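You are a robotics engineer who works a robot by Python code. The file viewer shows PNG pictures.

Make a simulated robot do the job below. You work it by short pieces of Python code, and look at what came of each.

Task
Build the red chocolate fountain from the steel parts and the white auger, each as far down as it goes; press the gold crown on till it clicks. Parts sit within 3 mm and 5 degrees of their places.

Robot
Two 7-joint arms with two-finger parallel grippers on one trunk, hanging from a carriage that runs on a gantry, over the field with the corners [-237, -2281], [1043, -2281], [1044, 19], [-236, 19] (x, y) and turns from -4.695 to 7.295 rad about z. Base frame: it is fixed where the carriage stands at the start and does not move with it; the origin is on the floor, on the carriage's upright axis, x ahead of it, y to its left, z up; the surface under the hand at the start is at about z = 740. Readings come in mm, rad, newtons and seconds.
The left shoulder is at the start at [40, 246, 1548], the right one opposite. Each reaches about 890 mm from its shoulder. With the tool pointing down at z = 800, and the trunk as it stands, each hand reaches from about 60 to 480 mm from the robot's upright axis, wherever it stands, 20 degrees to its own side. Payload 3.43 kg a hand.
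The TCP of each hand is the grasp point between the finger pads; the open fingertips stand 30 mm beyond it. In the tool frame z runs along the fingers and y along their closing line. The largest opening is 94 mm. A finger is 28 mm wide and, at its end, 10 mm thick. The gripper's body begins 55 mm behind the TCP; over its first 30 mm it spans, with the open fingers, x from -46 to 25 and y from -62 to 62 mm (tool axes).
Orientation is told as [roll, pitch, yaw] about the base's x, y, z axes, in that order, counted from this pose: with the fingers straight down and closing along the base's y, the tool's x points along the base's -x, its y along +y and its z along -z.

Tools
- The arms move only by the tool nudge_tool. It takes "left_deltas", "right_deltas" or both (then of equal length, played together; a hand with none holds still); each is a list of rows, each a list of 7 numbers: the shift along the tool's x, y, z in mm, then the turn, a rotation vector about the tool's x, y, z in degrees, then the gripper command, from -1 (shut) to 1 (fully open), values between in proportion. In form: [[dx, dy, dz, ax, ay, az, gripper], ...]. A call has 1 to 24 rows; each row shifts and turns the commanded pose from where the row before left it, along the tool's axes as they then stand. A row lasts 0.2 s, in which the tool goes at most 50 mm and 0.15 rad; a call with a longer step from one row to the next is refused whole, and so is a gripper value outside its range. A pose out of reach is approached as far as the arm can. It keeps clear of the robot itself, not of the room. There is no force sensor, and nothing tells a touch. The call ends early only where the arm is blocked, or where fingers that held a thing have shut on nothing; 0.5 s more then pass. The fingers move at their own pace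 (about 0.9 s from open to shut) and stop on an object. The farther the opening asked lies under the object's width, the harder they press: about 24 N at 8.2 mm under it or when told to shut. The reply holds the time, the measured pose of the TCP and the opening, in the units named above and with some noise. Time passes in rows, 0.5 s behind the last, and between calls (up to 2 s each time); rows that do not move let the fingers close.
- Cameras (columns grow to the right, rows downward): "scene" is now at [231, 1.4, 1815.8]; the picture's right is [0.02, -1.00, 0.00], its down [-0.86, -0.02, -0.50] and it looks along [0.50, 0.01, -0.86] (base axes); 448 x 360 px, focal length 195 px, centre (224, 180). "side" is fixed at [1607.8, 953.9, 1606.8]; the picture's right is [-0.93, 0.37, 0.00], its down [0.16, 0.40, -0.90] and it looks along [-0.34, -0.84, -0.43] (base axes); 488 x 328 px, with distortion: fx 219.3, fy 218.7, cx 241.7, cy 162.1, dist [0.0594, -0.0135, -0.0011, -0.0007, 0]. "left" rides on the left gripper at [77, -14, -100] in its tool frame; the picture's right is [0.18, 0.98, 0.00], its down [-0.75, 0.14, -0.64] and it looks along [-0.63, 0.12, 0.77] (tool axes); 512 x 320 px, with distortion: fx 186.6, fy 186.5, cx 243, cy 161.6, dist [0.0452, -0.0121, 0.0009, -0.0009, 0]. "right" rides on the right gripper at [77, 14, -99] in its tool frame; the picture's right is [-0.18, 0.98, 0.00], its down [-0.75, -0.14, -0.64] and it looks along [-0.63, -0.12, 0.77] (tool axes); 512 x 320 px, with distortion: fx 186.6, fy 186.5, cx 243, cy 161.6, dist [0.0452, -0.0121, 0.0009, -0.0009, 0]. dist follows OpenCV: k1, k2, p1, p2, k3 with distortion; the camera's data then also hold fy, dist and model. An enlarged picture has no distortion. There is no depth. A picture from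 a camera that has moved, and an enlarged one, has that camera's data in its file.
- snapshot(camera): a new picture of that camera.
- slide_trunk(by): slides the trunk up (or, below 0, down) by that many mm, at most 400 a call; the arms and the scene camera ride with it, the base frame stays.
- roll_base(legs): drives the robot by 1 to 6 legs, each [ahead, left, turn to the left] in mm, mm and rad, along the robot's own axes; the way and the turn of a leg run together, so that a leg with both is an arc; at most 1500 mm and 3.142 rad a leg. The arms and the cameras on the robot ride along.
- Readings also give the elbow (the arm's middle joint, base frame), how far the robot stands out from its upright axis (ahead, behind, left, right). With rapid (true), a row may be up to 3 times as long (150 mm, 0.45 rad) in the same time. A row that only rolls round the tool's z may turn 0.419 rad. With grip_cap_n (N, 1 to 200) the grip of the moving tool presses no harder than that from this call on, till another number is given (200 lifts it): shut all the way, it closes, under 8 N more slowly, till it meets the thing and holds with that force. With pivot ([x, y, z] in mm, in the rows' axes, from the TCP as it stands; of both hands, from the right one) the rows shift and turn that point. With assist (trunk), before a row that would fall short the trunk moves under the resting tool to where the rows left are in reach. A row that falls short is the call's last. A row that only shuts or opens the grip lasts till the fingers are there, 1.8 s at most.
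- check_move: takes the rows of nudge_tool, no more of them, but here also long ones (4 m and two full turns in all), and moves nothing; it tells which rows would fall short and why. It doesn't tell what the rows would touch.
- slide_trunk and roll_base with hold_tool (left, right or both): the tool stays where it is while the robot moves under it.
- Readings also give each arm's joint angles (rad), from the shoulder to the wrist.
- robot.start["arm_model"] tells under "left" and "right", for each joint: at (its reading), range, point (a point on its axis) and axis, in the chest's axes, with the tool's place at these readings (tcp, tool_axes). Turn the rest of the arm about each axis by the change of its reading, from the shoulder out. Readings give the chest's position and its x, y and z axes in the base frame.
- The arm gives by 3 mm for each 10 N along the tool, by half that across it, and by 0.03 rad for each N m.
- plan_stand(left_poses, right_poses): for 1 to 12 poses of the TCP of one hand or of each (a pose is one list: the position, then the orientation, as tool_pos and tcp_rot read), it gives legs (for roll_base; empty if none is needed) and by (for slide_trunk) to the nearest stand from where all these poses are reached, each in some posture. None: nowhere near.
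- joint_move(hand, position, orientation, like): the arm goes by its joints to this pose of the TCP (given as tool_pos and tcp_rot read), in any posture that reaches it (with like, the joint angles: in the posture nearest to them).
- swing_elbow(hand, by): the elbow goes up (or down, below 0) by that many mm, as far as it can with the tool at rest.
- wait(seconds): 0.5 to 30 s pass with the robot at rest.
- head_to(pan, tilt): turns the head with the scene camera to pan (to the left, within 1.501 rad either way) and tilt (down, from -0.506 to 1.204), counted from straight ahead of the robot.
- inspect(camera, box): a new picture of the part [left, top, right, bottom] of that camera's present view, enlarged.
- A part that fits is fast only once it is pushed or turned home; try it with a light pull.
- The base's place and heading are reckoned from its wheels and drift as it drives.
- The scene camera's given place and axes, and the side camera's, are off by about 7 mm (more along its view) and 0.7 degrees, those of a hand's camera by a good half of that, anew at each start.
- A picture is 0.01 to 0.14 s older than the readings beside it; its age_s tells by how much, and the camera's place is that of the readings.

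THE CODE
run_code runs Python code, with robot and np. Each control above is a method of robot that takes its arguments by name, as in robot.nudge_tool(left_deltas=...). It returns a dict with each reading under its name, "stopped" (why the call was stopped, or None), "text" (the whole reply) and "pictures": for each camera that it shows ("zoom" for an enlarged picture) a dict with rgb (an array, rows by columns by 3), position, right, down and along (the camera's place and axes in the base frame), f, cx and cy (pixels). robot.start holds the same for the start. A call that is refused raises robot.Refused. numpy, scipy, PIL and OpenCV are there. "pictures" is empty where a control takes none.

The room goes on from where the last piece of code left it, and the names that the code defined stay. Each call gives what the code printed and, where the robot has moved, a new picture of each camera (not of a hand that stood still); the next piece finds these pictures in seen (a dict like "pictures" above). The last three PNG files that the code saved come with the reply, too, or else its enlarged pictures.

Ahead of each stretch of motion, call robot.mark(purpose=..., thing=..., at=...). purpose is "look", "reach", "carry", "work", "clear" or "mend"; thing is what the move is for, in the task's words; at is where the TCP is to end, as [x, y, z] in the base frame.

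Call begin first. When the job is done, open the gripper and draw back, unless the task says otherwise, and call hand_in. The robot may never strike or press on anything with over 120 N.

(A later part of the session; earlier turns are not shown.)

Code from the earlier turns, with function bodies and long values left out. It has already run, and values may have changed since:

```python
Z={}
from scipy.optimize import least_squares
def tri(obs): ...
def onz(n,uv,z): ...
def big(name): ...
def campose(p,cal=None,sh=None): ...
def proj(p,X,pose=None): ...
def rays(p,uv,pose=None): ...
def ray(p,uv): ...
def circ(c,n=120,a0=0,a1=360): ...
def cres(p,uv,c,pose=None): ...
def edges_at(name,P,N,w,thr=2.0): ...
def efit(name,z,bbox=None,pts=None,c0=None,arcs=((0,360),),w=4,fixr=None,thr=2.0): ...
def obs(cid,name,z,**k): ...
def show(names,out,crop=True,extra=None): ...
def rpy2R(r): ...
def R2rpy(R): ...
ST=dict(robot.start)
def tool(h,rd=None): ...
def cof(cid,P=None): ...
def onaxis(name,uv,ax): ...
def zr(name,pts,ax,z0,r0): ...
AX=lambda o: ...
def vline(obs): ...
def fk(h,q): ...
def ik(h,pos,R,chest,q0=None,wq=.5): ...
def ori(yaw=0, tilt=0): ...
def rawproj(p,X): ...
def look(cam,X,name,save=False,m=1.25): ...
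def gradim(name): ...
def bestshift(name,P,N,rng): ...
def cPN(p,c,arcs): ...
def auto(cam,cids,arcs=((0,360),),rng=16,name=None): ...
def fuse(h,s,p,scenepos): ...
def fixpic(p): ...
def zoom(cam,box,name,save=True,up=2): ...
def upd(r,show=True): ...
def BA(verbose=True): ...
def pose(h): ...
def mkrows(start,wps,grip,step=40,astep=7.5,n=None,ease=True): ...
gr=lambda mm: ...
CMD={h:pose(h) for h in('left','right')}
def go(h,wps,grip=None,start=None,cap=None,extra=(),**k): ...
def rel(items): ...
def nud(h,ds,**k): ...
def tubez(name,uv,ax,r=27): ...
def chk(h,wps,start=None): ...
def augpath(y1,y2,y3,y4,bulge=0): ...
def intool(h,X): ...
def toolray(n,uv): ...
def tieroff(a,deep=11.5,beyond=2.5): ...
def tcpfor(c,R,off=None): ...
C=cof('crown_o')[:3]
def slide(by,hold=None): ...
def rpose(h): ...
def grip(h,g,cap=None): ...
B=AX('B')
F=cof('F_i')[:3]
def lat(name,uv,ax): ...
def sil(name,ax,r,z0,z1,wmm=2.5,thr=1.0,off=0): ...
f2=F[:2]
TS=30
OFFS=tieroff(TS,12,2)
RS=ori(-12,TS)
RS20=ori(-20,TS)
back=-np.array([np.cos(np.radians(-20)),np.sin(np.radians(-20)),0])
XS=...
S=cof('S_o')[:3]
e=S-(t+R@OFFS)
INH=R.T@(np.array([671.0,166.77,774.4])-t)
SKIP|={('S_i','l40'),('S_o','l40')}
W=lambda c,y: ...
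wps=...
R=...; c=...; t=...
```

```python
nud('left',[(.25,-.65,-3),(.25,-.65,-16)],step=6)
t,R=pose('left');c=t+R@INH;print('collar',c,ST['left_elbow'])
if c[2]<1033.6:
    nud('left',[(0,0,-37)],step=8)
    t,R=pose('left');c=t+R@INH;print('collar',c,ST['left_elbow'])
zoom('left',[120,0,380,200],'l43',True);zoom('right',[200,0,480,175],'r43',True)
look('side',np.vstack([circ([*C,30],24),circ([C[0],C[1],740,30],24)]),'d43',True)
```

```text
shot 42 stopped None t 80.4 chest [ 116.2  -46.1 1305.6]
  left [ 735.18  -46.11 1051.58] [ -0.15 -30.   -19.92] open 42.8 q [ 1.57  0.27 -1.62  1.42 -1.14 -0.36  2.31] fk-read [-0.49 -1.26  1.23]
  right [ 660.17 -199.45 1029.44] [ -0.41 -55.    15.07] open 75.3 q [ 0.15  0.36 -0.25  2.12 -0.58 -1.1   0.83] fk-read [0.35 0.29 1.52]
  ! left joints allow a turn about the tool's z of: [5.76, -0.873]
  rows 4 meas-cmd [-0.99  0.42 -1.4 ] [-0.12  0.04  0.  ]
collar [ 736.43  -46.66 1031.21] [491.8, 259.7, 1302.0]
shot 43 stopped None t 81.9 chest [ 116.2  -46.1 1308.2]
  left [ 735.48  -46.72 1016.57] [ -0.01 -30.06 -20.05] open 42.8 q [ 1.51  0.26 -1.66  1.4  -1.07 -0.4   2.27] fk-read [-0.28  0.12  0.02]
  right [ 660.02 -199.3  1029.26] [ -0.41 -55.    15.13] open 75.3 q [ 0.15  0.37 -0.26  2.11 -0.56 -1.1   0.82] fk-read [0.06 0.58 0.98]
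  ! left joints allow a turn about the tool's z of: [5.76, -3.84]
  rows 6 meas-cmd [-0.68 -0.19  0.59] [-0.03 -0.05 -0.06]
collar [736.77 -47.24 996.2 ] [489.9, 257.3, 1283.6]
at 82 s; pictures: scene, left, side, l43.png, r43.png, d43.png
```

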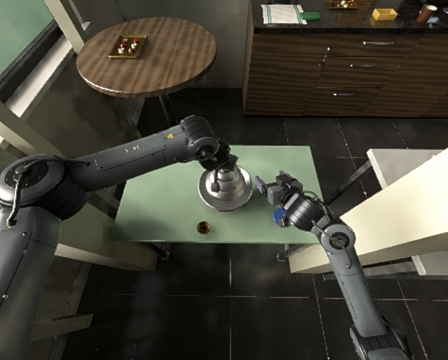

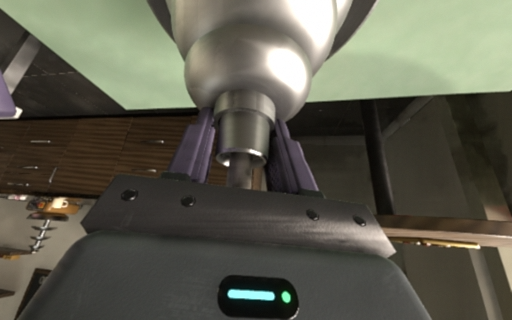

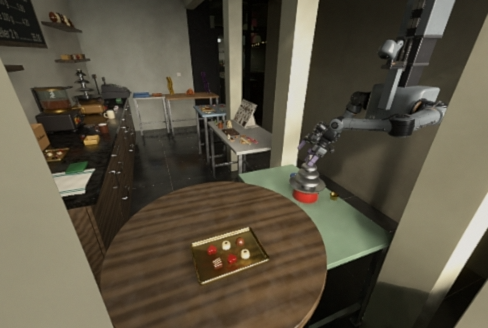

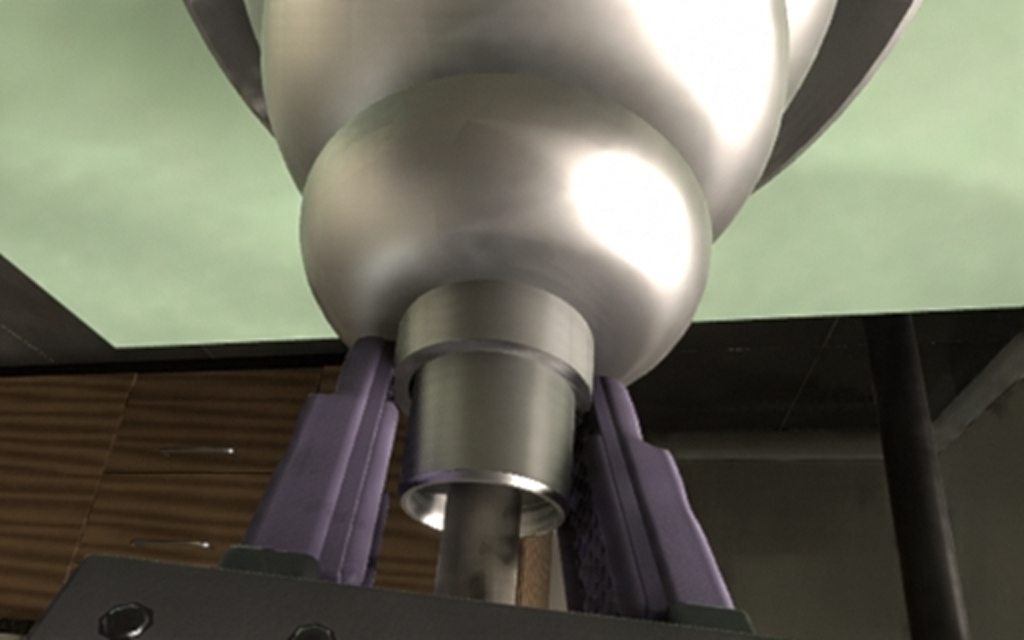

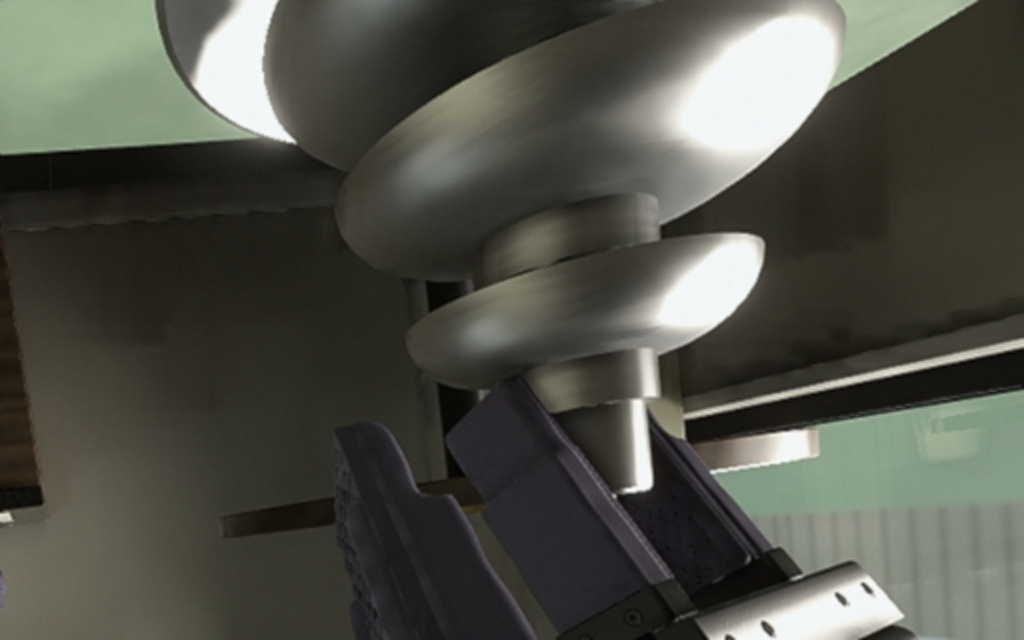

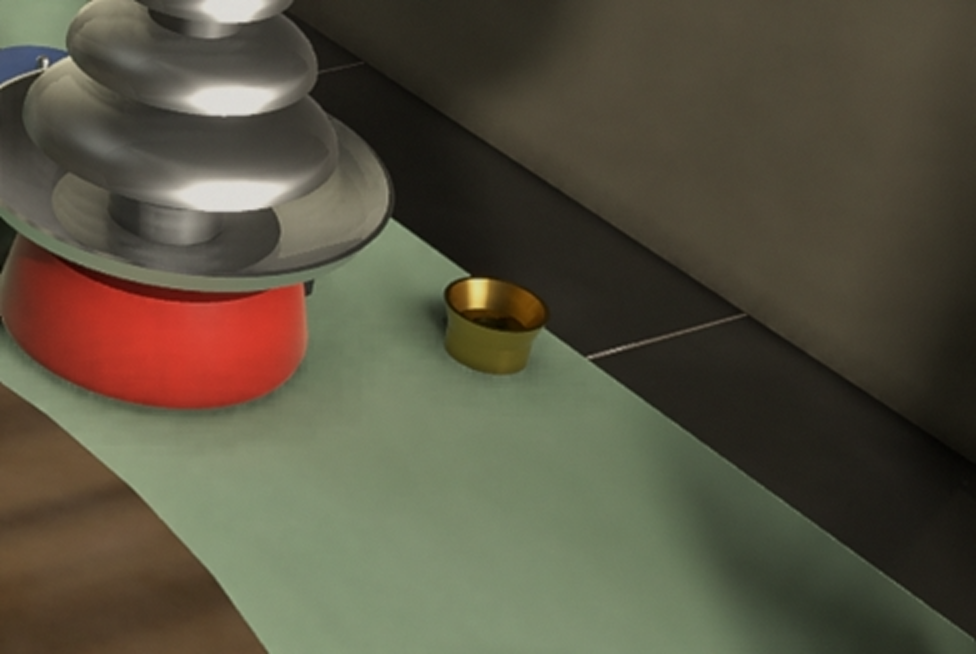

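```python
C=cof('crown_o')[:3];RC=ori(-25);OFFC=np.array([0,0,16.])
p,R=CMD['left']
wl=[(p+back*62+[0,0,6],R),([603,22,945],ori(-23,10)),(tcpfor(C,RC,OFFC)+[0,0,45],RC)]
c=robot.check_move(left_deltas=mkrows(CMD['left'],wl+[(tcpfor(C,RC,OFFC),RC)],gr(76),step=34))['text'];print(c)
if c.startswith('every'):
    robot.mark(purpose='clear',thing='small steel tier',at=[float(v) for v in wl[0][0]])
    grip('left',gr(64))
    robot.mark(purpose='reach',thing='gold crown',at=[float(v) for v in tcpfor(C,RC,OFFC)])
    go('left',wl,gr(76),step=34)
    XC=np.vstack([circ([*C,42],24),circ([C[0],C[1],740,40],24)])
    look('left',XC,'l45',True);auto('left',['crown_i','crown_o'],name='l45');BA(False);C=cof('crown_o')[:3];print(C,rpose('left')[0],ST['left_elbow'])
    zoom('right',[200,0,480,175],'r45',True)
```

```text
every row is in reach
shot 44 stopped None t 82.6 chest [ 116.3  -46.1 1308.2]
  left [ 736.19  -45.68 1015.55] [  0.03 -30.12 -20.03] open 63.4 q [ 1.51  0.26 -1.66  1.4  -1.06 -0.4   2.27] fk-read [-0.19  1.07 -0.14]
  right [ 660.14 -199.67 1029.13] [ -0.42 -55.    15.13] open 75.3 q [ 0.15  0.37 -0.26  2.11 -0.56 -1.1   0.82] fk-read [ 0.09 -0.07  0.89]
  ! left joints allow a turn about the tool's z of: [5.76, -3.84]
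shot 45 stopped None t 85.0 chest [ 116.2  -46.1 1306.3]
  left [573.34  46.43 831.58] [ -0.28   0.03 -25.01] open 75.7 q [ 1.32  0.34 -1.88  1.49 -1.16 -0.2   2.27] fk-read [0.28 0.38 0.77]
  right [ 659.89 -199.04 1029.01] [ -0.41 -55.    15.07] open 75.3 q [ 0.15  0.36 -0.26  2.11 -0.58 -1.1   0.82] fk-read [-0.31  0.91  0.44]
  ! left joints allow a turn about the tool's z of: [5.585, -0.873]
  rows 10 meas-cmd [-0.66  1.57 -0.97] [-0.24  0.15 -0.01]
crown_i l45 [573.52  45.09 771.56  24.86] 82 0.39
crown_o l45 [573.5   45.04 771.56  27.87] 89 0.28
[573.95  44.89 771.53] [573.62  46.29 831.88] [472.6, 285.9, 1217.2]
at 85 s; pictures: scene, left, side, l45.png, r45.png
```

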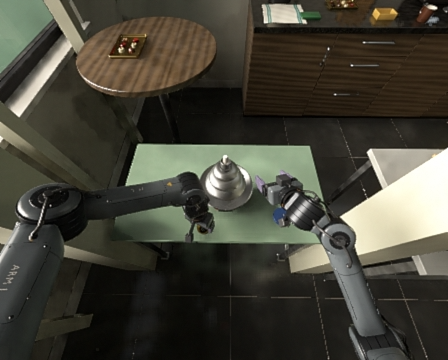

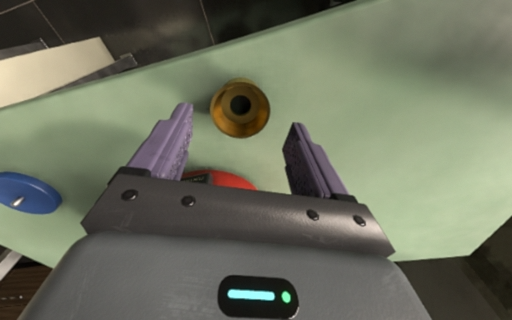

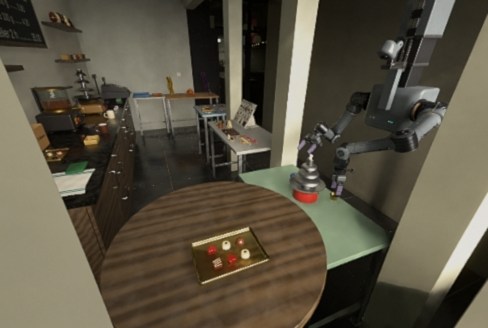

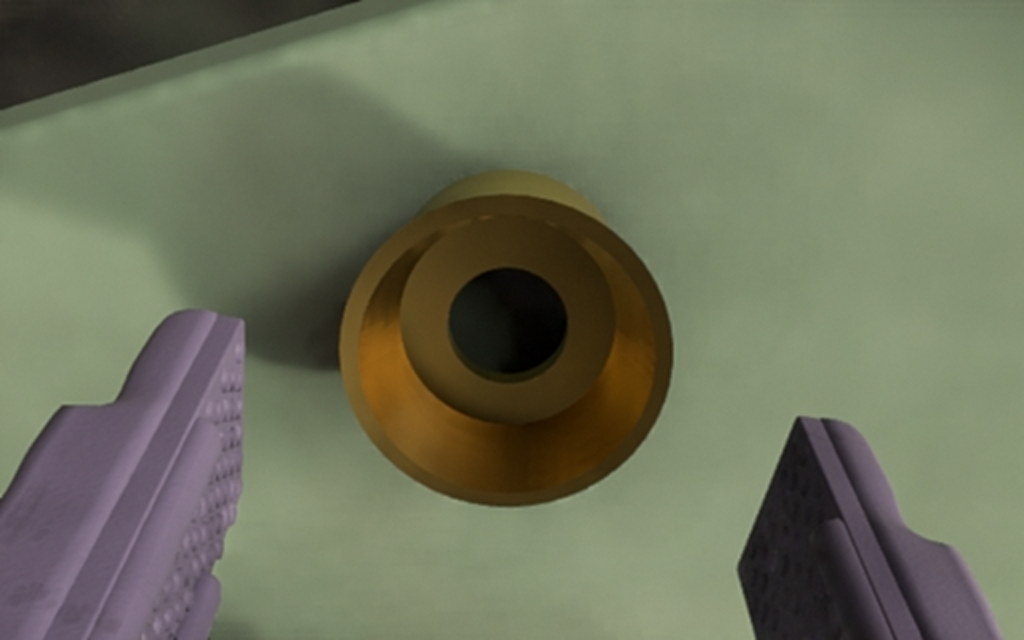

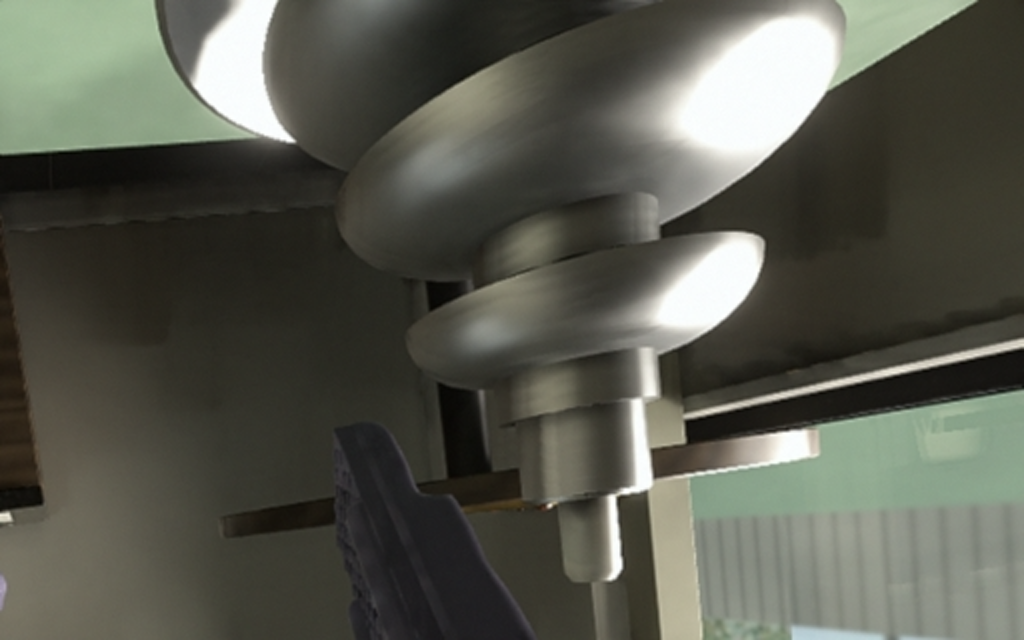

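```python
look('left',circ([*C,28],24),'l45b',True,m=1.05)
print('floor',zr('l45',[(401,315),(614,320),(510,423),(440,240),(580,243)],C[:2],755,19.5))
print('hole top',zr('l45',[(448,320),(568,320),(508,268),(508,382)],C[:2],755,11))
o,d=ray(Z['l45'],(508,374));o2,d2=ray(Z['l45'],(508,382))
def farz(o,d,ax,r):
    q=o[:2]-ax;a=d[:2]@d[:2];b=q@d[:2];return (o+d*(-b+np.sqrt(b*b-a*(q@q-r*r)))/a)[2]
print(farz(o,d,C[:2],11),farz(o2,d2,C[:2],11))
print([round(farz(*ray(Z['r_crown'],uv),C[:2],11),1) for uv in[(500,270),(470,318),(520,280),(485,330)]])
def cpath(dz):
    W=lambda c:(tcpfor(np.array(c)-[0,0,dz],RC,OFFC),RC)
    return [W([612,24,985]),W([672,-10,1078]),W([720,-37,1098]),W([F[0],F[1],1089])]
for dz in(0,60,100,130,160):
    rows=mkrows(CMD['left'],[(tcpfor(C,RC,OFFC),RC)]+cpath(dz)+[(tcpfor([F[0],F[1],1020-dz],RC,OFFC),RC)],-1,step=32)
    print(dz,robot.check_move(left_deltas=rows)['text'])
    q=np.array(ST['left_joint angles'])
    for p,R in cpath(dz)+[(tcpfor([F[0],F[1],1025-dz],RC,OFFC),RC)]:
        q,e,el=ik('left',p,R,np.array([116.2,-46.1,1306]),q);print('   ',q,round(e,1),el)
```

```text
floor [755.08  19.3 ]
hole top [755.36  10.79]
751.4429751453183 754.7915095772927
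[np.float64(750.5), np.float64(750.1), np.float64(755.2), np.float64(755.0)]
0 every row is in reach
    [ 1.6   0.32 -1.74  1.56 -1.42  0.03  2.37] 0.0 [ 487.59  276.91 1311.67]
    [ 1.84  0.12 -1.86  1.25 -1.42  0.34  2.25] 0.0 [ 486.09  210.23 1388.62]
    [ 1.87 -0.13 -2.03  0.82 -1.42  0.55  2.05] 0.0 [ 478.01  129.89 1391.21]
    [ 1.85 -0.25 -2.2   0.63 -1.37  0.72  2.  ] 0.0 [ 471.11   91.86 1375.79]
    [ 1.74 -0.23 -2.18  0.65 -1.29  0.61  2.05] 0.0 [ 478.82   98.26 1342.05]
60 every row is in reach
    [ 1.5   0.3  -1.78  1.49 -1.34 -0.05  2.33] 0.0 [ 487.61  270.88 1275.76]
    [ 1.69  0.13 -1.79  1.21 -1.42  0.18  2.22] 0.0 [ 494.67  212.53 1338.19]
    [ 1.72 -0.11 -1.92  0.78 -1.42  0.37  2.03] 0.0 [ 487.67  134.9  1346.39]
    [ 1.7  -0.24 -2.09  0.56 -1.37  0.54  1.96] 0.0 [ 477.71   92.26 1333.46]
    [ 1.59 -0.27 -2.16  0.49 -1.28  0.52  1.97] 0.0 [ 475.69   83.79 1293.72]
100 every row is in reach
    [ 1.44  0.28 -1.81  1.43 -1.27 -0.09  2.29] 0.0 [ 486.22  264.31 1253.87]
    [ 1.59  0.12 -1.77  1.17 -1.4   0.09  2.19] 0.0 [ 496.26  210.79 1306.87]
    [ 1.63 -0.11 -1.89  0.74 -1.4   0.28  2.  ] 0.0 [ 489.5   132.81 1317.57]
    [ 1.62 -0.26 -2.1   0.5  -1.34  0.49  1.94] 0.0 [ 476.81   86.25 1306.11]
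    [ 1.5  -0.32 -2.28  0.4  -1.19  0.6   2.  ] 0.0 [ 467.92   70.24 1264.55]
130 every row is in reach
    [ 1.39  0.26 -1.84  1.37 -1.22 -0.11  2.25] 0.0 [ 484.4   257.99 1237.52]
    [ 1.54  0.11 -1.79  1.14 -1.36  0.07  2.17] 0.0 [ 495.98  207.13 1289.97]
    [ 1.58 -0.13 -1.91  0.71 -1.35  0.27  1.99] 0.0 [ 488.75  128.5  1300.05]
    [ 1.57 -0.28 -2.17  0.47 -1.28  0.52  1.96] 0.0 [ 474.4    80.96 1288.4 ]
    [ 1.45 -0.35 -2.43  0.37 -1.07  0.69  2.09] 0.0 [ 462.55   64.94 1245.68]
160 every row is in reach
    [ 1.34  0.24 -1.87  1.31 -1.17 -0.12  2.21] 0.0 [ 481.85  250.29 1221.22]
    [ 1.5   0.09 -1.82  1.09 -1.31  0.05  2.15] 0.0 [ 494.83  201.95 1273.16]
    [ 1.53 -0.15 -1.95  0.66 -1.31  0.27  1.98] 0.0 [ 486.31  121.22 1282.31]
    [ 1.52 -0.31 -2.27  0.44 -1.19  0.59  2.01] 0.0 [ 470.38   74.5  1270.37]
    [ 1.41 -0.35 -2.52  0.38 -0.96  0.71  2.18] 3.0 [ 459.76   66.3  1230.46]
at 85 s; pictures: scene, side, l45b.png
```

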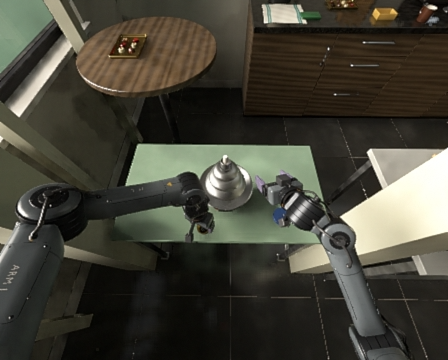

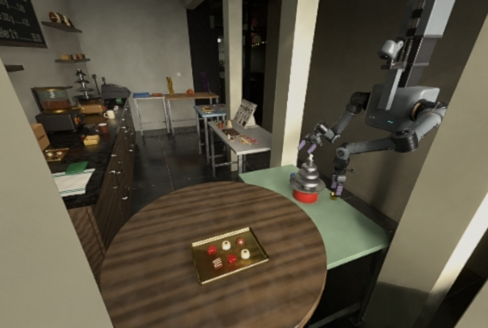

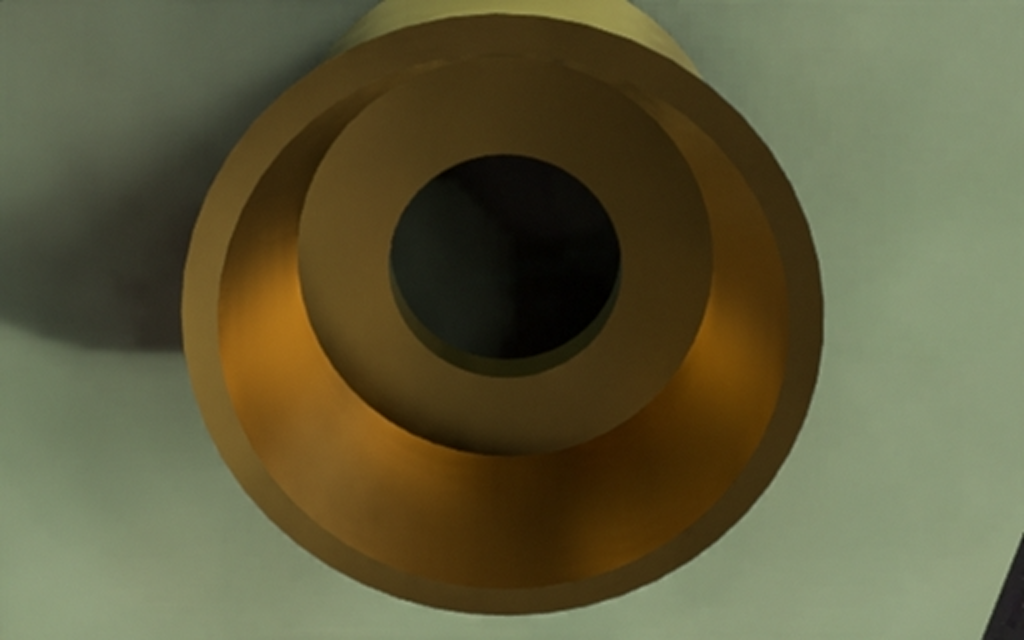

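```python
t,R=rpose('left')
go('left',[(tcpfor(C,RC,OFFC)+[0,0,18],RC),(tcpfor(C,RC,OFFC),RC)],gr(68),start=(t,CMD['left'][1]),step=18)
look('left',XC,'l46',False);auto('left',['crown_i','crown_o'],name='l46');BA(False);C=cof('crown_o')[:3]
t,R=rpose('left');e=C-(t+R@OFFC);print('err',e)
if np.linalg.norm(e)<2.5:
    nud('left',[e*[1,1,0]],grip=gr(63),extra=[[0,0,0,0,0,0,-1]])
    zoom('left',[150,70,340,190],'l47',True);auto('left',['crown_i','crown_o'],name='l47');SKIP|={('crown_i','l47'),('crown_o','l47')}
    look('side',XC,'d47',True)
```

```text
shot 46 stopped None t 86.3 chest [ 116.2  -46.1 1307.3]
  left [573.06  44.26 788.74] [ -0.34   0.05 -25.01] open 67.5 q [ 1.26  0.3  -1.93  1.38 -1.07 -0.2   2.22] fk-read [-0.    0.52 -0.06]
  right [ 659.8  -199.48 1028.39] [ -0.42 -54.99  15.14] open 75.3 q [ 0.15  0.37 -0.26  2.11 -0.57 -1.1   0.82] fk-read [-0.39 -0.02 -0.35]
  ! left joints allow a turn about the tool's z of: [5.585, -1.047]
  rows 4 meas-cmd [-0.89 -0.63  1.22] [-0.29  0.18 -0.01]
crown_i l46 [573.72  44.43 771.53  24.95] 81 0.4
crown_o l46 [573.64  44.36 771.53  27.92] 90 0.28
err [ 0.67  0.22 -1.2 ]
shot 47 stopped None t 87.5 chest [ 116.2  -46.1 1307.3]
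  left [573.55  44.04 788.42] [ -0.25   0.02 -25.02] open 54.4 q [ 1.26  0.29 -1.93  1.37 -1.07 -0.2   2.21] fk-read [0.41 0.21 0.47]
  right [ 659.85 -199.51 1028.5 ] [ -0.41 -55.    15.07] open 75.3 q [ 0.15  0.37 -0.26  2.11 -0.57 -1.1   0.82] fk-read [-0.49  0.05 -0.57]
  ! left joints allow a turn about the tool's z of: [5.585, -1.047]
  rows 2 meas-cmd [-1.07 -1.07  0.89] [-0.22  0.12 -0.02]
crown_i l47 [573.01  44.2  771.56  24.91] 79 0.4
crown_o l47 [572.96  44.13 771.56  27.88] 78 0.45
at 88 s; pictures: scene, left, side, l47.png, d47.png
```

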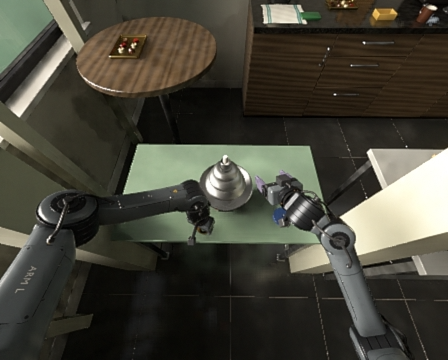

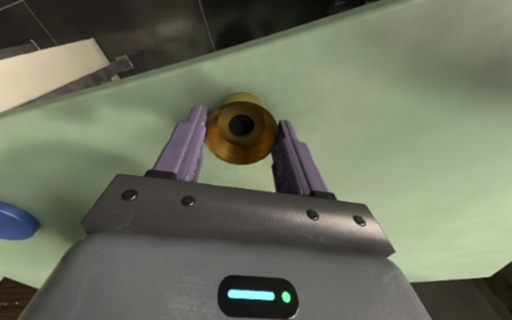

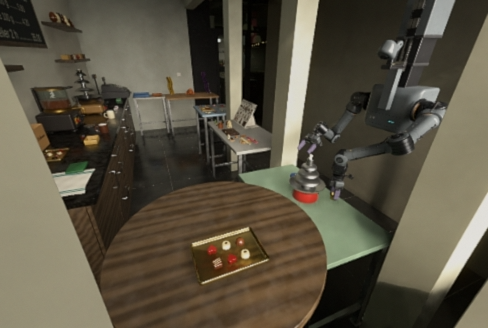

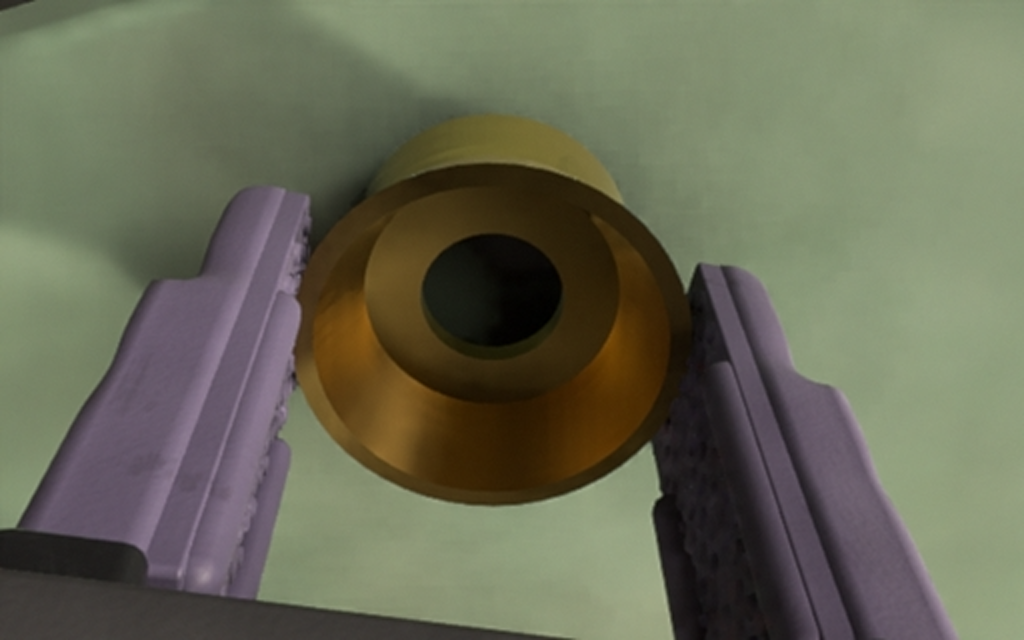

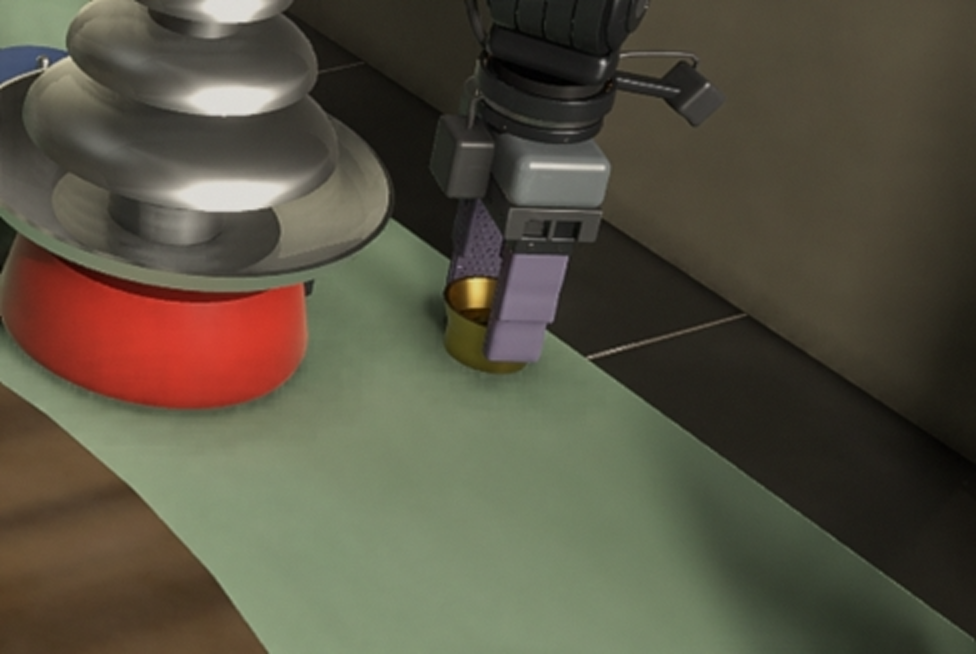

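```python
t,R=pose('left');INH=R.T@(np.array([572.98,44.16,771.56])-t);print(INH)
OFFC=INH.copy();CMD['left']=(t,RC)
robot.mark(purpose='carry',thing='gold crown',at=[float(v) for v in tcpfor([F[0],F[1],1043.5],RC,OFFC)])
slide(90)
W=lambda c:(tcpfor(c,RC,OFFC),RC)
wps=[W([612,24,985]),W([672,-10,1078]),W([720,-37,1098]),W([F[0],F[1],1089]),W([F[0],F[1],1077])]
c=robot.check_move(left_deltas=mkrows(CMD['left'],wps,-1,step=26))['text'];print(c)
if c.startswith('every') and ST['left_opening']>50:
    go('left',wps,-1,step=26)
    t,R=pose('left');c=t+R@INH;print('crown',c,ST['left_elbow'])
    zoom('left',[150,70,340,190],'l49',True)
    XK=np.vstack([circ([*B,1080,32],24),circ([*B,990,32],24)])
    look('right',XK,'r49',True);look('side',XK,'d49',True)
```

```text
[ 0.57 -0.06 16.86]
shot 48 stopped None t 89.2 chest [ 116.2  -46.1 1396.3]
  left [573.75  44.4  877.95] [ -0.29   0.02 -25.05] open 54.4 q [ 1.26  0.29 -1.93  1.38 -1.07 -0.2   2.22] fk-read [-0.03  0.03  0.13]
  right [ 659.58 -198.76 1118.72] [ -0.51 -54.9   15.14] open 75.3 q [ 0.15  0.36 -0.25  2.11 -0.58 -1.1   0.82] fk-read [ 0.27 -0.32  0.54]
dz 90.0
every row is in reach
shot 49 stopped None t 92.6 chest [ 116.2  -46.2 1395.8]
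  left [ 739.38  -45.45 1093.38] [ -0.29   0.03 -25.03] open 54.4 q [ 1.67 -0.25 -2.24  0.59 -1.22  0.62  2.06] fk-read [0.84 1.21 1.25]
  right [ 659.7  -198.81 1119.32] [ -0.49 -54.98  15.1 ] open 75.3 q [ 0.15  0.36 -0.25  2.12 -0.58 -1.1   0.82] fk-read [ 0.53 -0.84  0.74]
  ! left joints allow a turn about the tool's z of: [5.411, -1.222]
  rows 15 meas-cmd [ 2.21  0.61 -0.48] [-0.25  0.15 -0.03]
crown [ 738.8   -45.34 1076.52] [477.9, 92.1, 1410.5]
at 93 s; pictures: scene, right, left, side, l49.png, r49.png, d49.png
```

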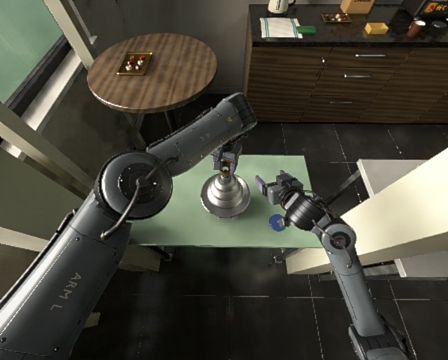

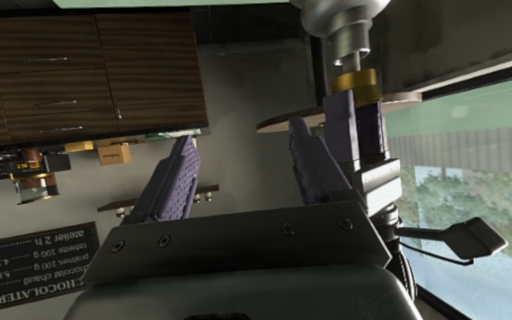

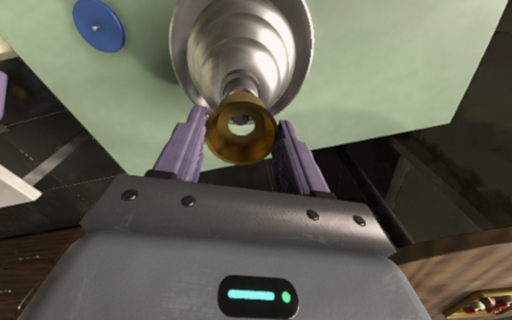

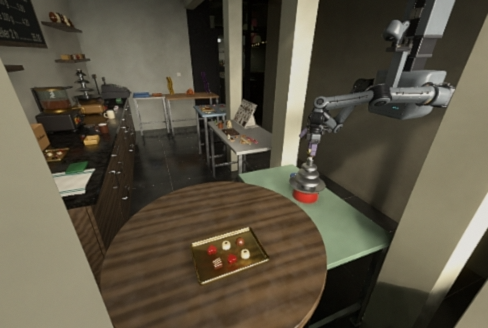

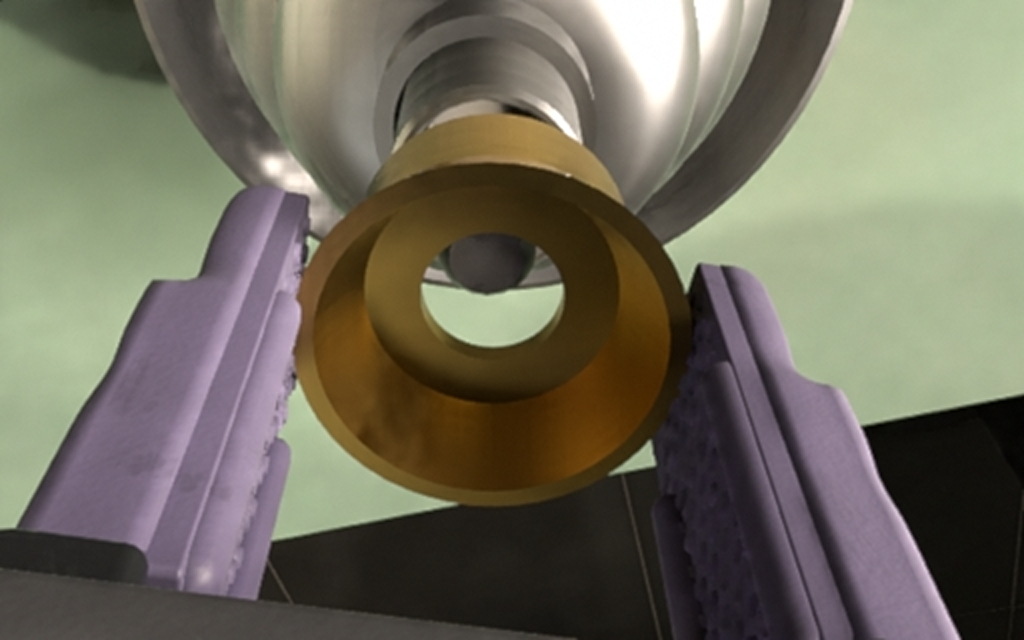

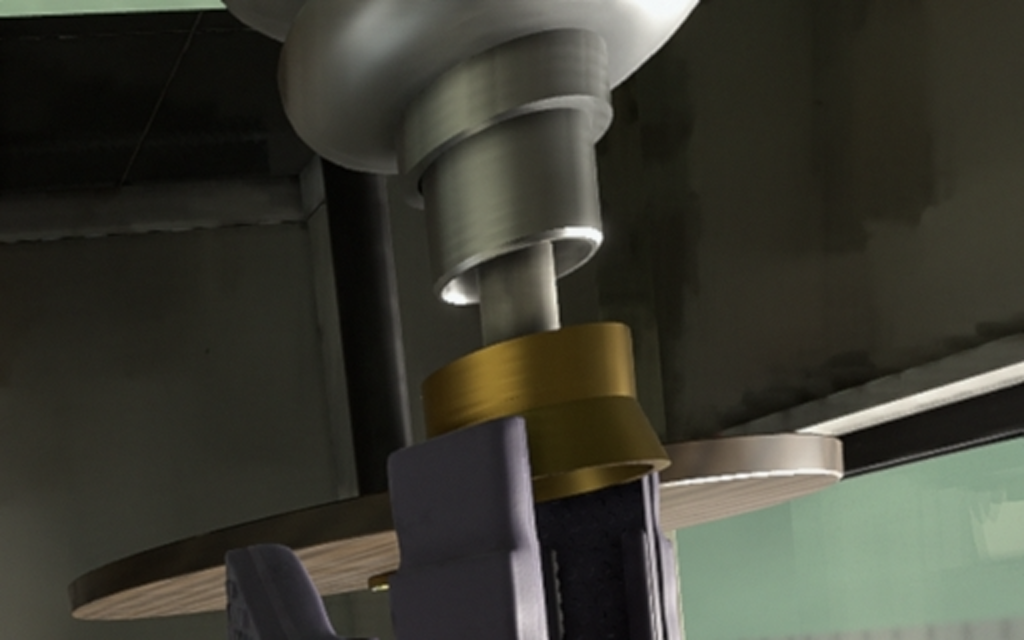

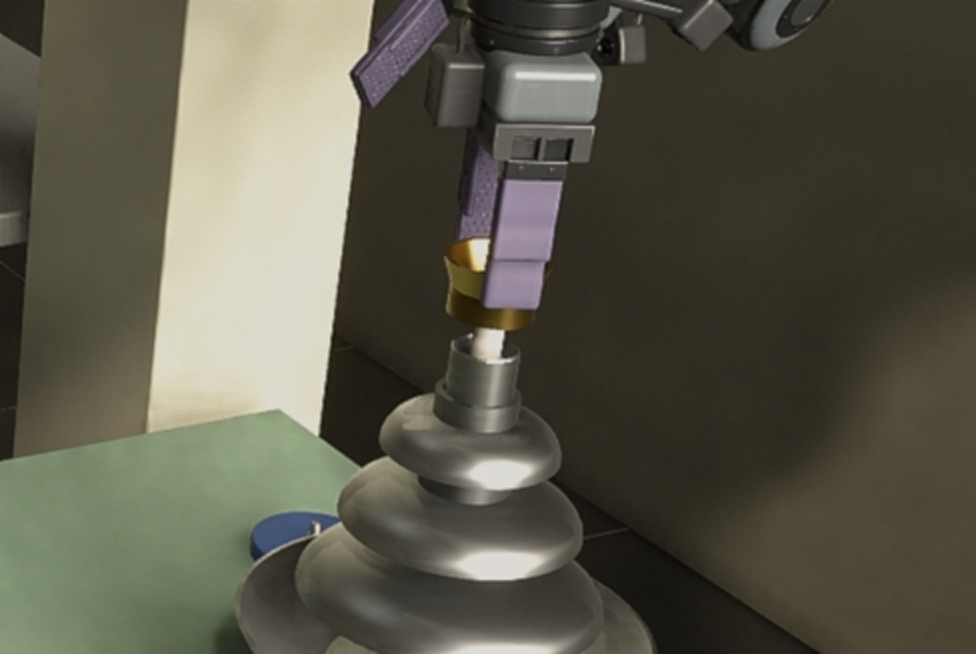

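```python
a,n1=sil('r49',f2,18,1002,1020);b,_=sil('r49',f2,22.4,1046,1057);sil('r49',f2,8,1030,1038)
k=obs('Ch','l49',c[2],c0=[*c,28],w=4)
s=obs('Sp','l49',996.3,pts=[(376,110),(395,62),(440,24),(487,14),(545,31),(582,75),(594,125)],arcs=((75,240),),fixr=22.35)
o,_=campose(Z['l49']);v=f2-o[:2];v/=np.linalg.norm(v);n2=np.array([-v[1],v[0]])
d=np.linalg.solve([n1,n2],[b-a,(k-s)[:2]@n2]);print('offset',d,(k-s)[:2])
print('heights',onaxis('r49',(669,462),c[:2]),onaxis('r49',(603,237),f2),onaxis('r49',(612,112),f2))
```

```text
r49 r 18 edges [(-17.78, 0.06, 11), (18.17, 0.05, 20)] mid 0.20 half 17.97 dir [-0.63  0.77]
r49 r 22.4 edges [(-22.63, 0.03, 20), (21.85, 0.05, 20)] mid -0.39 half 22.24 dir [-0.63  0.77]
r49 r 8 edges [(-7.92, 0.05, 20), (8.29, 0.05, 20)] mid 0.19 half 8.11 dir [-0.63  0.77]
Ch l49 [ 738.78  -45.3  1076.52   27.89] 77 0.45
Sp l49 [736.85 -46.82 996.3   22.35] 39 0.44
offset [2.55 1.33] [1.93 1.52]
heights (np.float64(1076.4), 27.9) (np.float64(1022.7), 18.2) (np.float64(996.8), 22.0)
at 93 s; pictures: none, as the robot has not moved
```

```python
nud('left',[(-2.4,-1.35,-4),(-2.4,-1.35,-17)],step=7)
def crownview(tag):
    t,R=pose('left');c=t+R@INH;print('crown by hand',c)
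    zoom('left',[150,60,340,180],'l'+tag,True);zoom('right',[280,0,430,100],'r'+tag,True)
    k=obs('Ch','l'+tag,c[2],c0=[*c,28],w=6);print('slip',k[:3]-c)
    return c,k
c,k=crownview('50')
a,n1=sil('r50',f2,18,1002,1012);b,_=sil('r50',f2,22.4,1029,1040)
s=obs('Sp','l50',996.3,c0=[736.85,-46.8,996.3,22.35],arcs=((95,220),),fixr=22.35,w=7)
print('offset',np.linalg.solve([n1,n2],[b-a,(k-s)[:2]@n2]),(k-s)[:2])
```

```text
shot 50 stopped None t 93.6 chest [ 116.2  -46.1 1395.7]
  left [ 735.93  -46.66 1076.75] [ -0.29  -0.01 -25.  ] open 54.4 q [ 1.64 -0.25 -2.22  0.6  -1.21  0.58  2.07] fk-read [-0.12 -0.27 -0.35]
  right [ 659.65 -198.86 1119.21] [ -0.48 -54.97  15.1 ] open 75.3 q [ 0.15  0.36 -0.25  2.12 -0.58 -1.1   0.82] fk-read [ 0.62 -1.04  0.74]
  ! left joints allow a turn about the tool's z of: [5.411, -1.222]
  rows 4 meas-cmd [ 1.16  0.76 -0.11] [-0.27  0.12  0.  ]
crown by hand [ 735.36  -46.55 1059.89]
Ch l50 [ 735.3   -46.53 1059.89   27.87] 78 0.41
slip [-0.06  0.02  0.  ]
r50 r 18 edges [(-17.8, 0.04, 20), (18.12, 0.03, 20)] mid 0.16 half 17.96 dir [-0.64  0.77]
r50 r 22.4 edges [(-22.3, 0.04, 19), (22.89, 0.03, 20)] mid 0.30 half 22.59 dir [-0.64  0.77]
Sp l50 [736.8  -46.24 996.3   22.35] 28 0.33
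offset [-0.82 -0.49] [-1.5  -0.29]
at 94 s; pictures: scene, left, side, l50.png, r50.png
```

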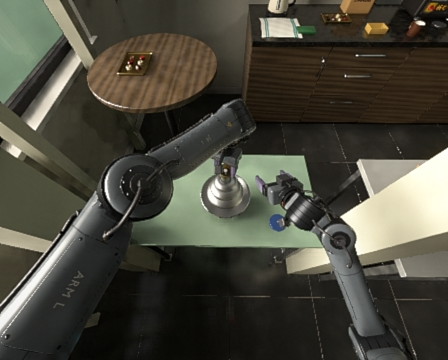

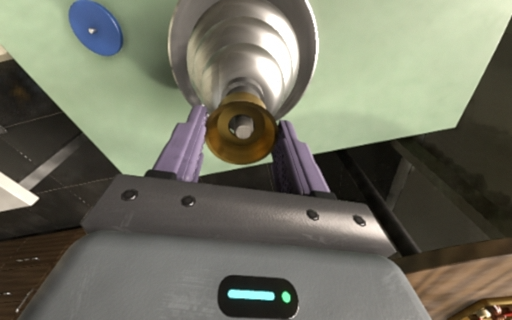

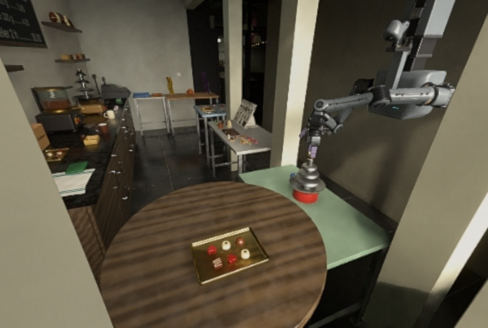

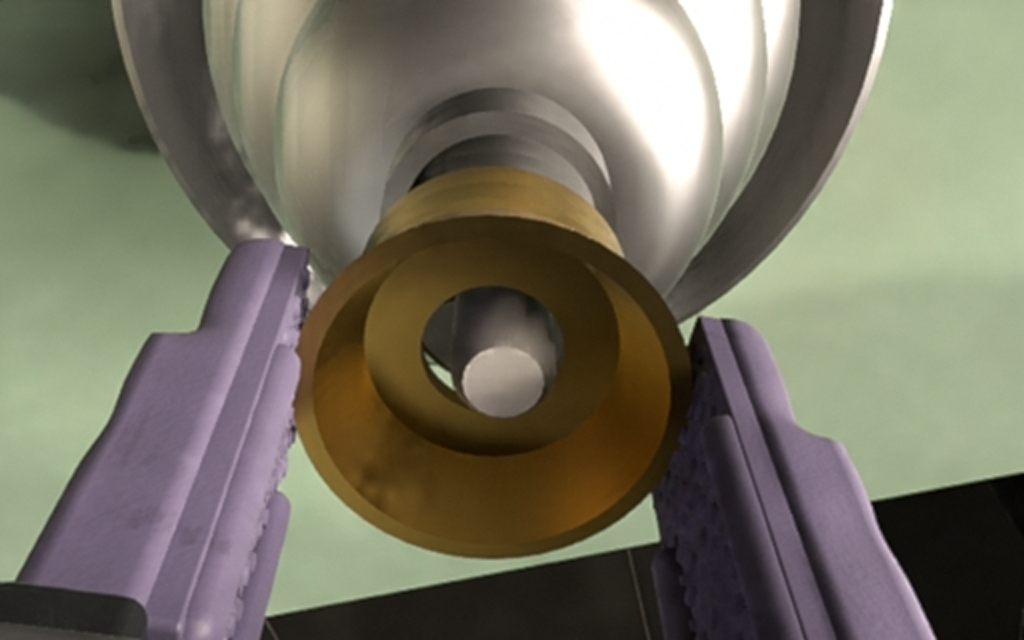

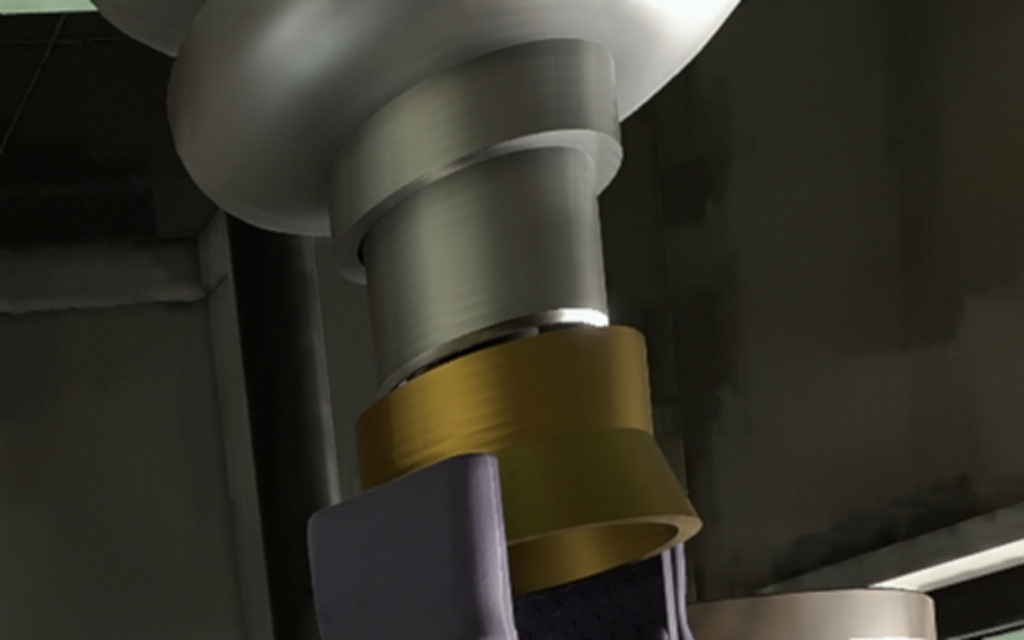

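```python
robot.mark(purpose='work',thing='gold crown',at=[float(v) for v in tcpfor([F[0],F[1],1043.5],RC,OFFC)])
nud('left',[(.8,.5,-2.5),(.8,.5,-18)],step=5)
c,k=crownview('51')
```

```text
shot 51 stopped None t 94.9 chest [ 116.3  -46.  1395.8]
  left [ 736.68  -46.34 1060.41] [ -0.26  -0.   -25.03] open 54.4 q [ 1.6  -0.26 -2.25  0.56 -1.19  0.59  2.07] fk-read [-0.    0.95 -0.92]
  right [ 659.91 -198.81 1119.06] [ -0.47 -54.99  15.09] open 75.3 q [ 0.15  0.36 -0.25  2.11 -0.58 -1.1   0.82] fk-read [ 0.55 -1.45  0.21]
  ! left joints allow a turn about the tool's z of: [5.411, -1.047]
  rows 5 meas-cmd [1.1  0.58 1.55] [-0.23  0.11 -0.03]
crown by hand [ 736.11  -46.22 1043.55]
Ch l51 [ 736.07  -46.19 1043.55   27.89] 76 0.37
slip [-0.04  0.03  0.  ]
at 95 s; pictures: scene, left, side, l51.png, r51.png
```

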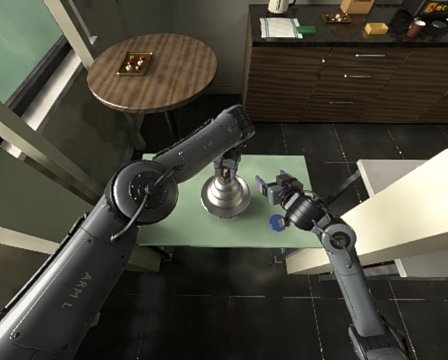

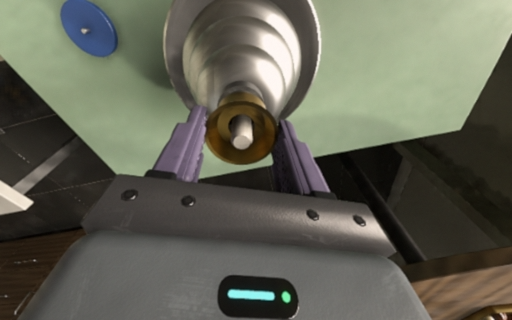

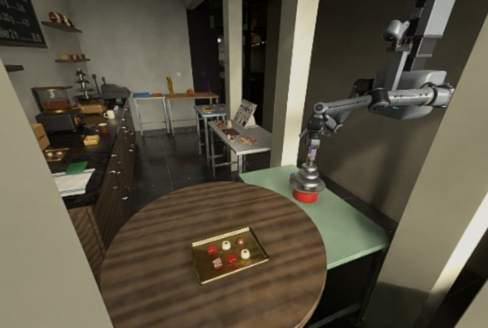

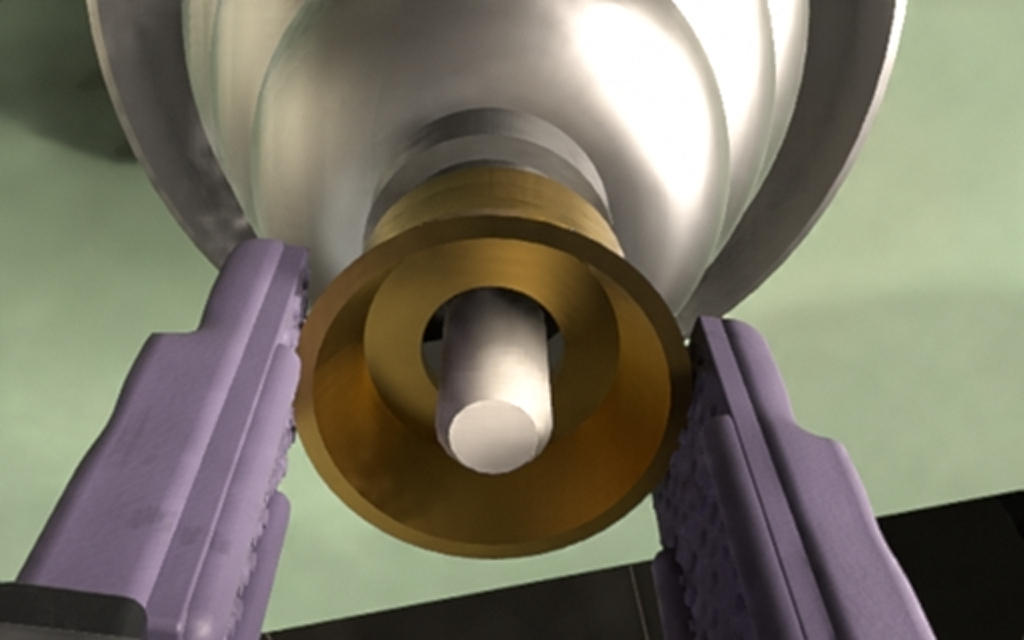

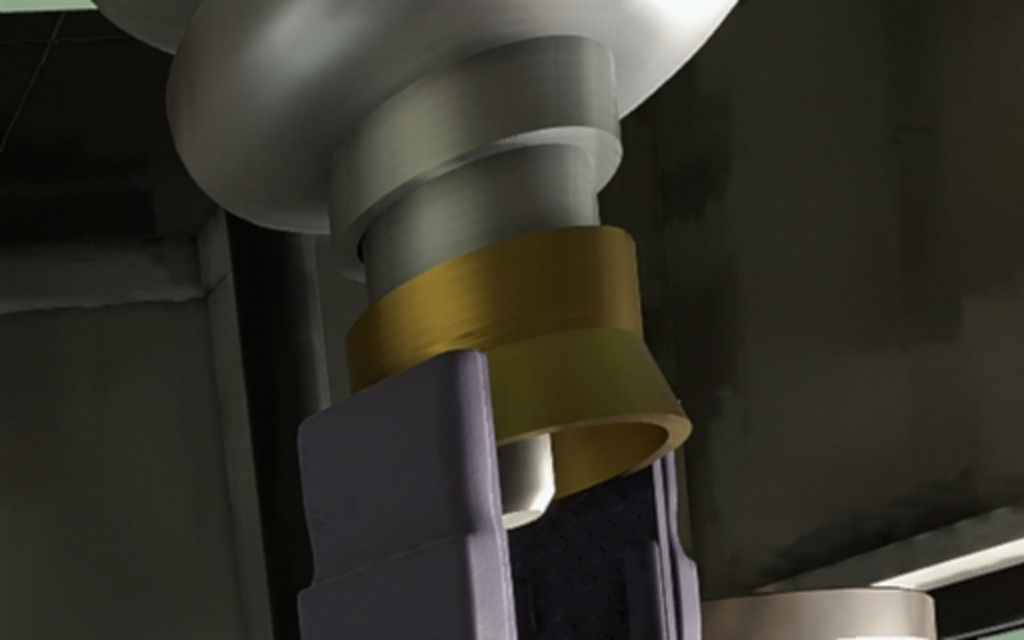

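```python
def zfit(name,r,z0,ax,arcs=((165,285),),rng=8):
    p=Z[name];best=None
    gx,gy=gradim(name)
    for z in np.arange(z0-rng,z0+rng,.2):
        P,N=cPN(p,[*ax,z,r],arcs);u=P[:,0].astype(int);v=P[:,1].astype(int)
        s=np.linalg.norm(gx[v,u]*N[:,:1]+gy[v,u]*N[:,1:],axis=1).sum()
        if best is None or s>best[0]: best=(s,z,P,N)
    E=edges_at(name,best[2],best[3],3,1.)
    return least_squares(lambda x:cres(p,E,[*ax,x[0],r]),[best[1]],loss='cauchy').x[0]
def gap(tag,zc=1011.5):
    a=zfit('r'+tag,22.4,zc,f2,rng=5);b=zfit('r'+tag,22.35,996.3,f2,rng=1);print(tag,'crown foot %.2f collar %.2f gap %.2f'%(a,b,a-b))
gap('50',1028);gap('51')
nud('left',[(0,0,-6.5)],step=2.5)
c,k=crownview('52');gap('52')
```

```text
50 crown foot 1027.48 collar 996.90 gap 30.58
51 crown foot 1011.81 collar 996.40 gap 15.40
shot 52 stopped None t 96.1 chest [ 116.6  -46.  1395.9]
  left [ 737.46  -46.12 1057.35] [ -0.19  -0.08 -24.82] open 54.4 q [ 1.59 -0.27 -2.25  0.55 -1.18  0.59  2.07] fk-read [-0.5   0.   -0.19]
  right [ 659.99 -199.44 1119.03] [ -0.5  -54.9   15.13] open 75.3 q [ 0.15  0.36 -0.25  2.11 -0.58 -1.1   0.82] fk-read [ 0.99 -0.18  0.49]
  ! left joints allow a turn about the tool's z of: [5.411, -1.047]
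  rows 4 meas-cmd [1.88 0.79 5.  ] [-0.2   0.    0.18]
crown by hand [ 736.92  -46.   1040.5 ]
Ch l52 [ 738.12  -46.24 1040.5    28.53] 76 0.41
slip [ 1.2  -0.24  0.  ]
52 crown foot 1011.39 collar 996.00 gap 15.39
at 96 s; pictures: scene, side, l52.png, r52.png
```

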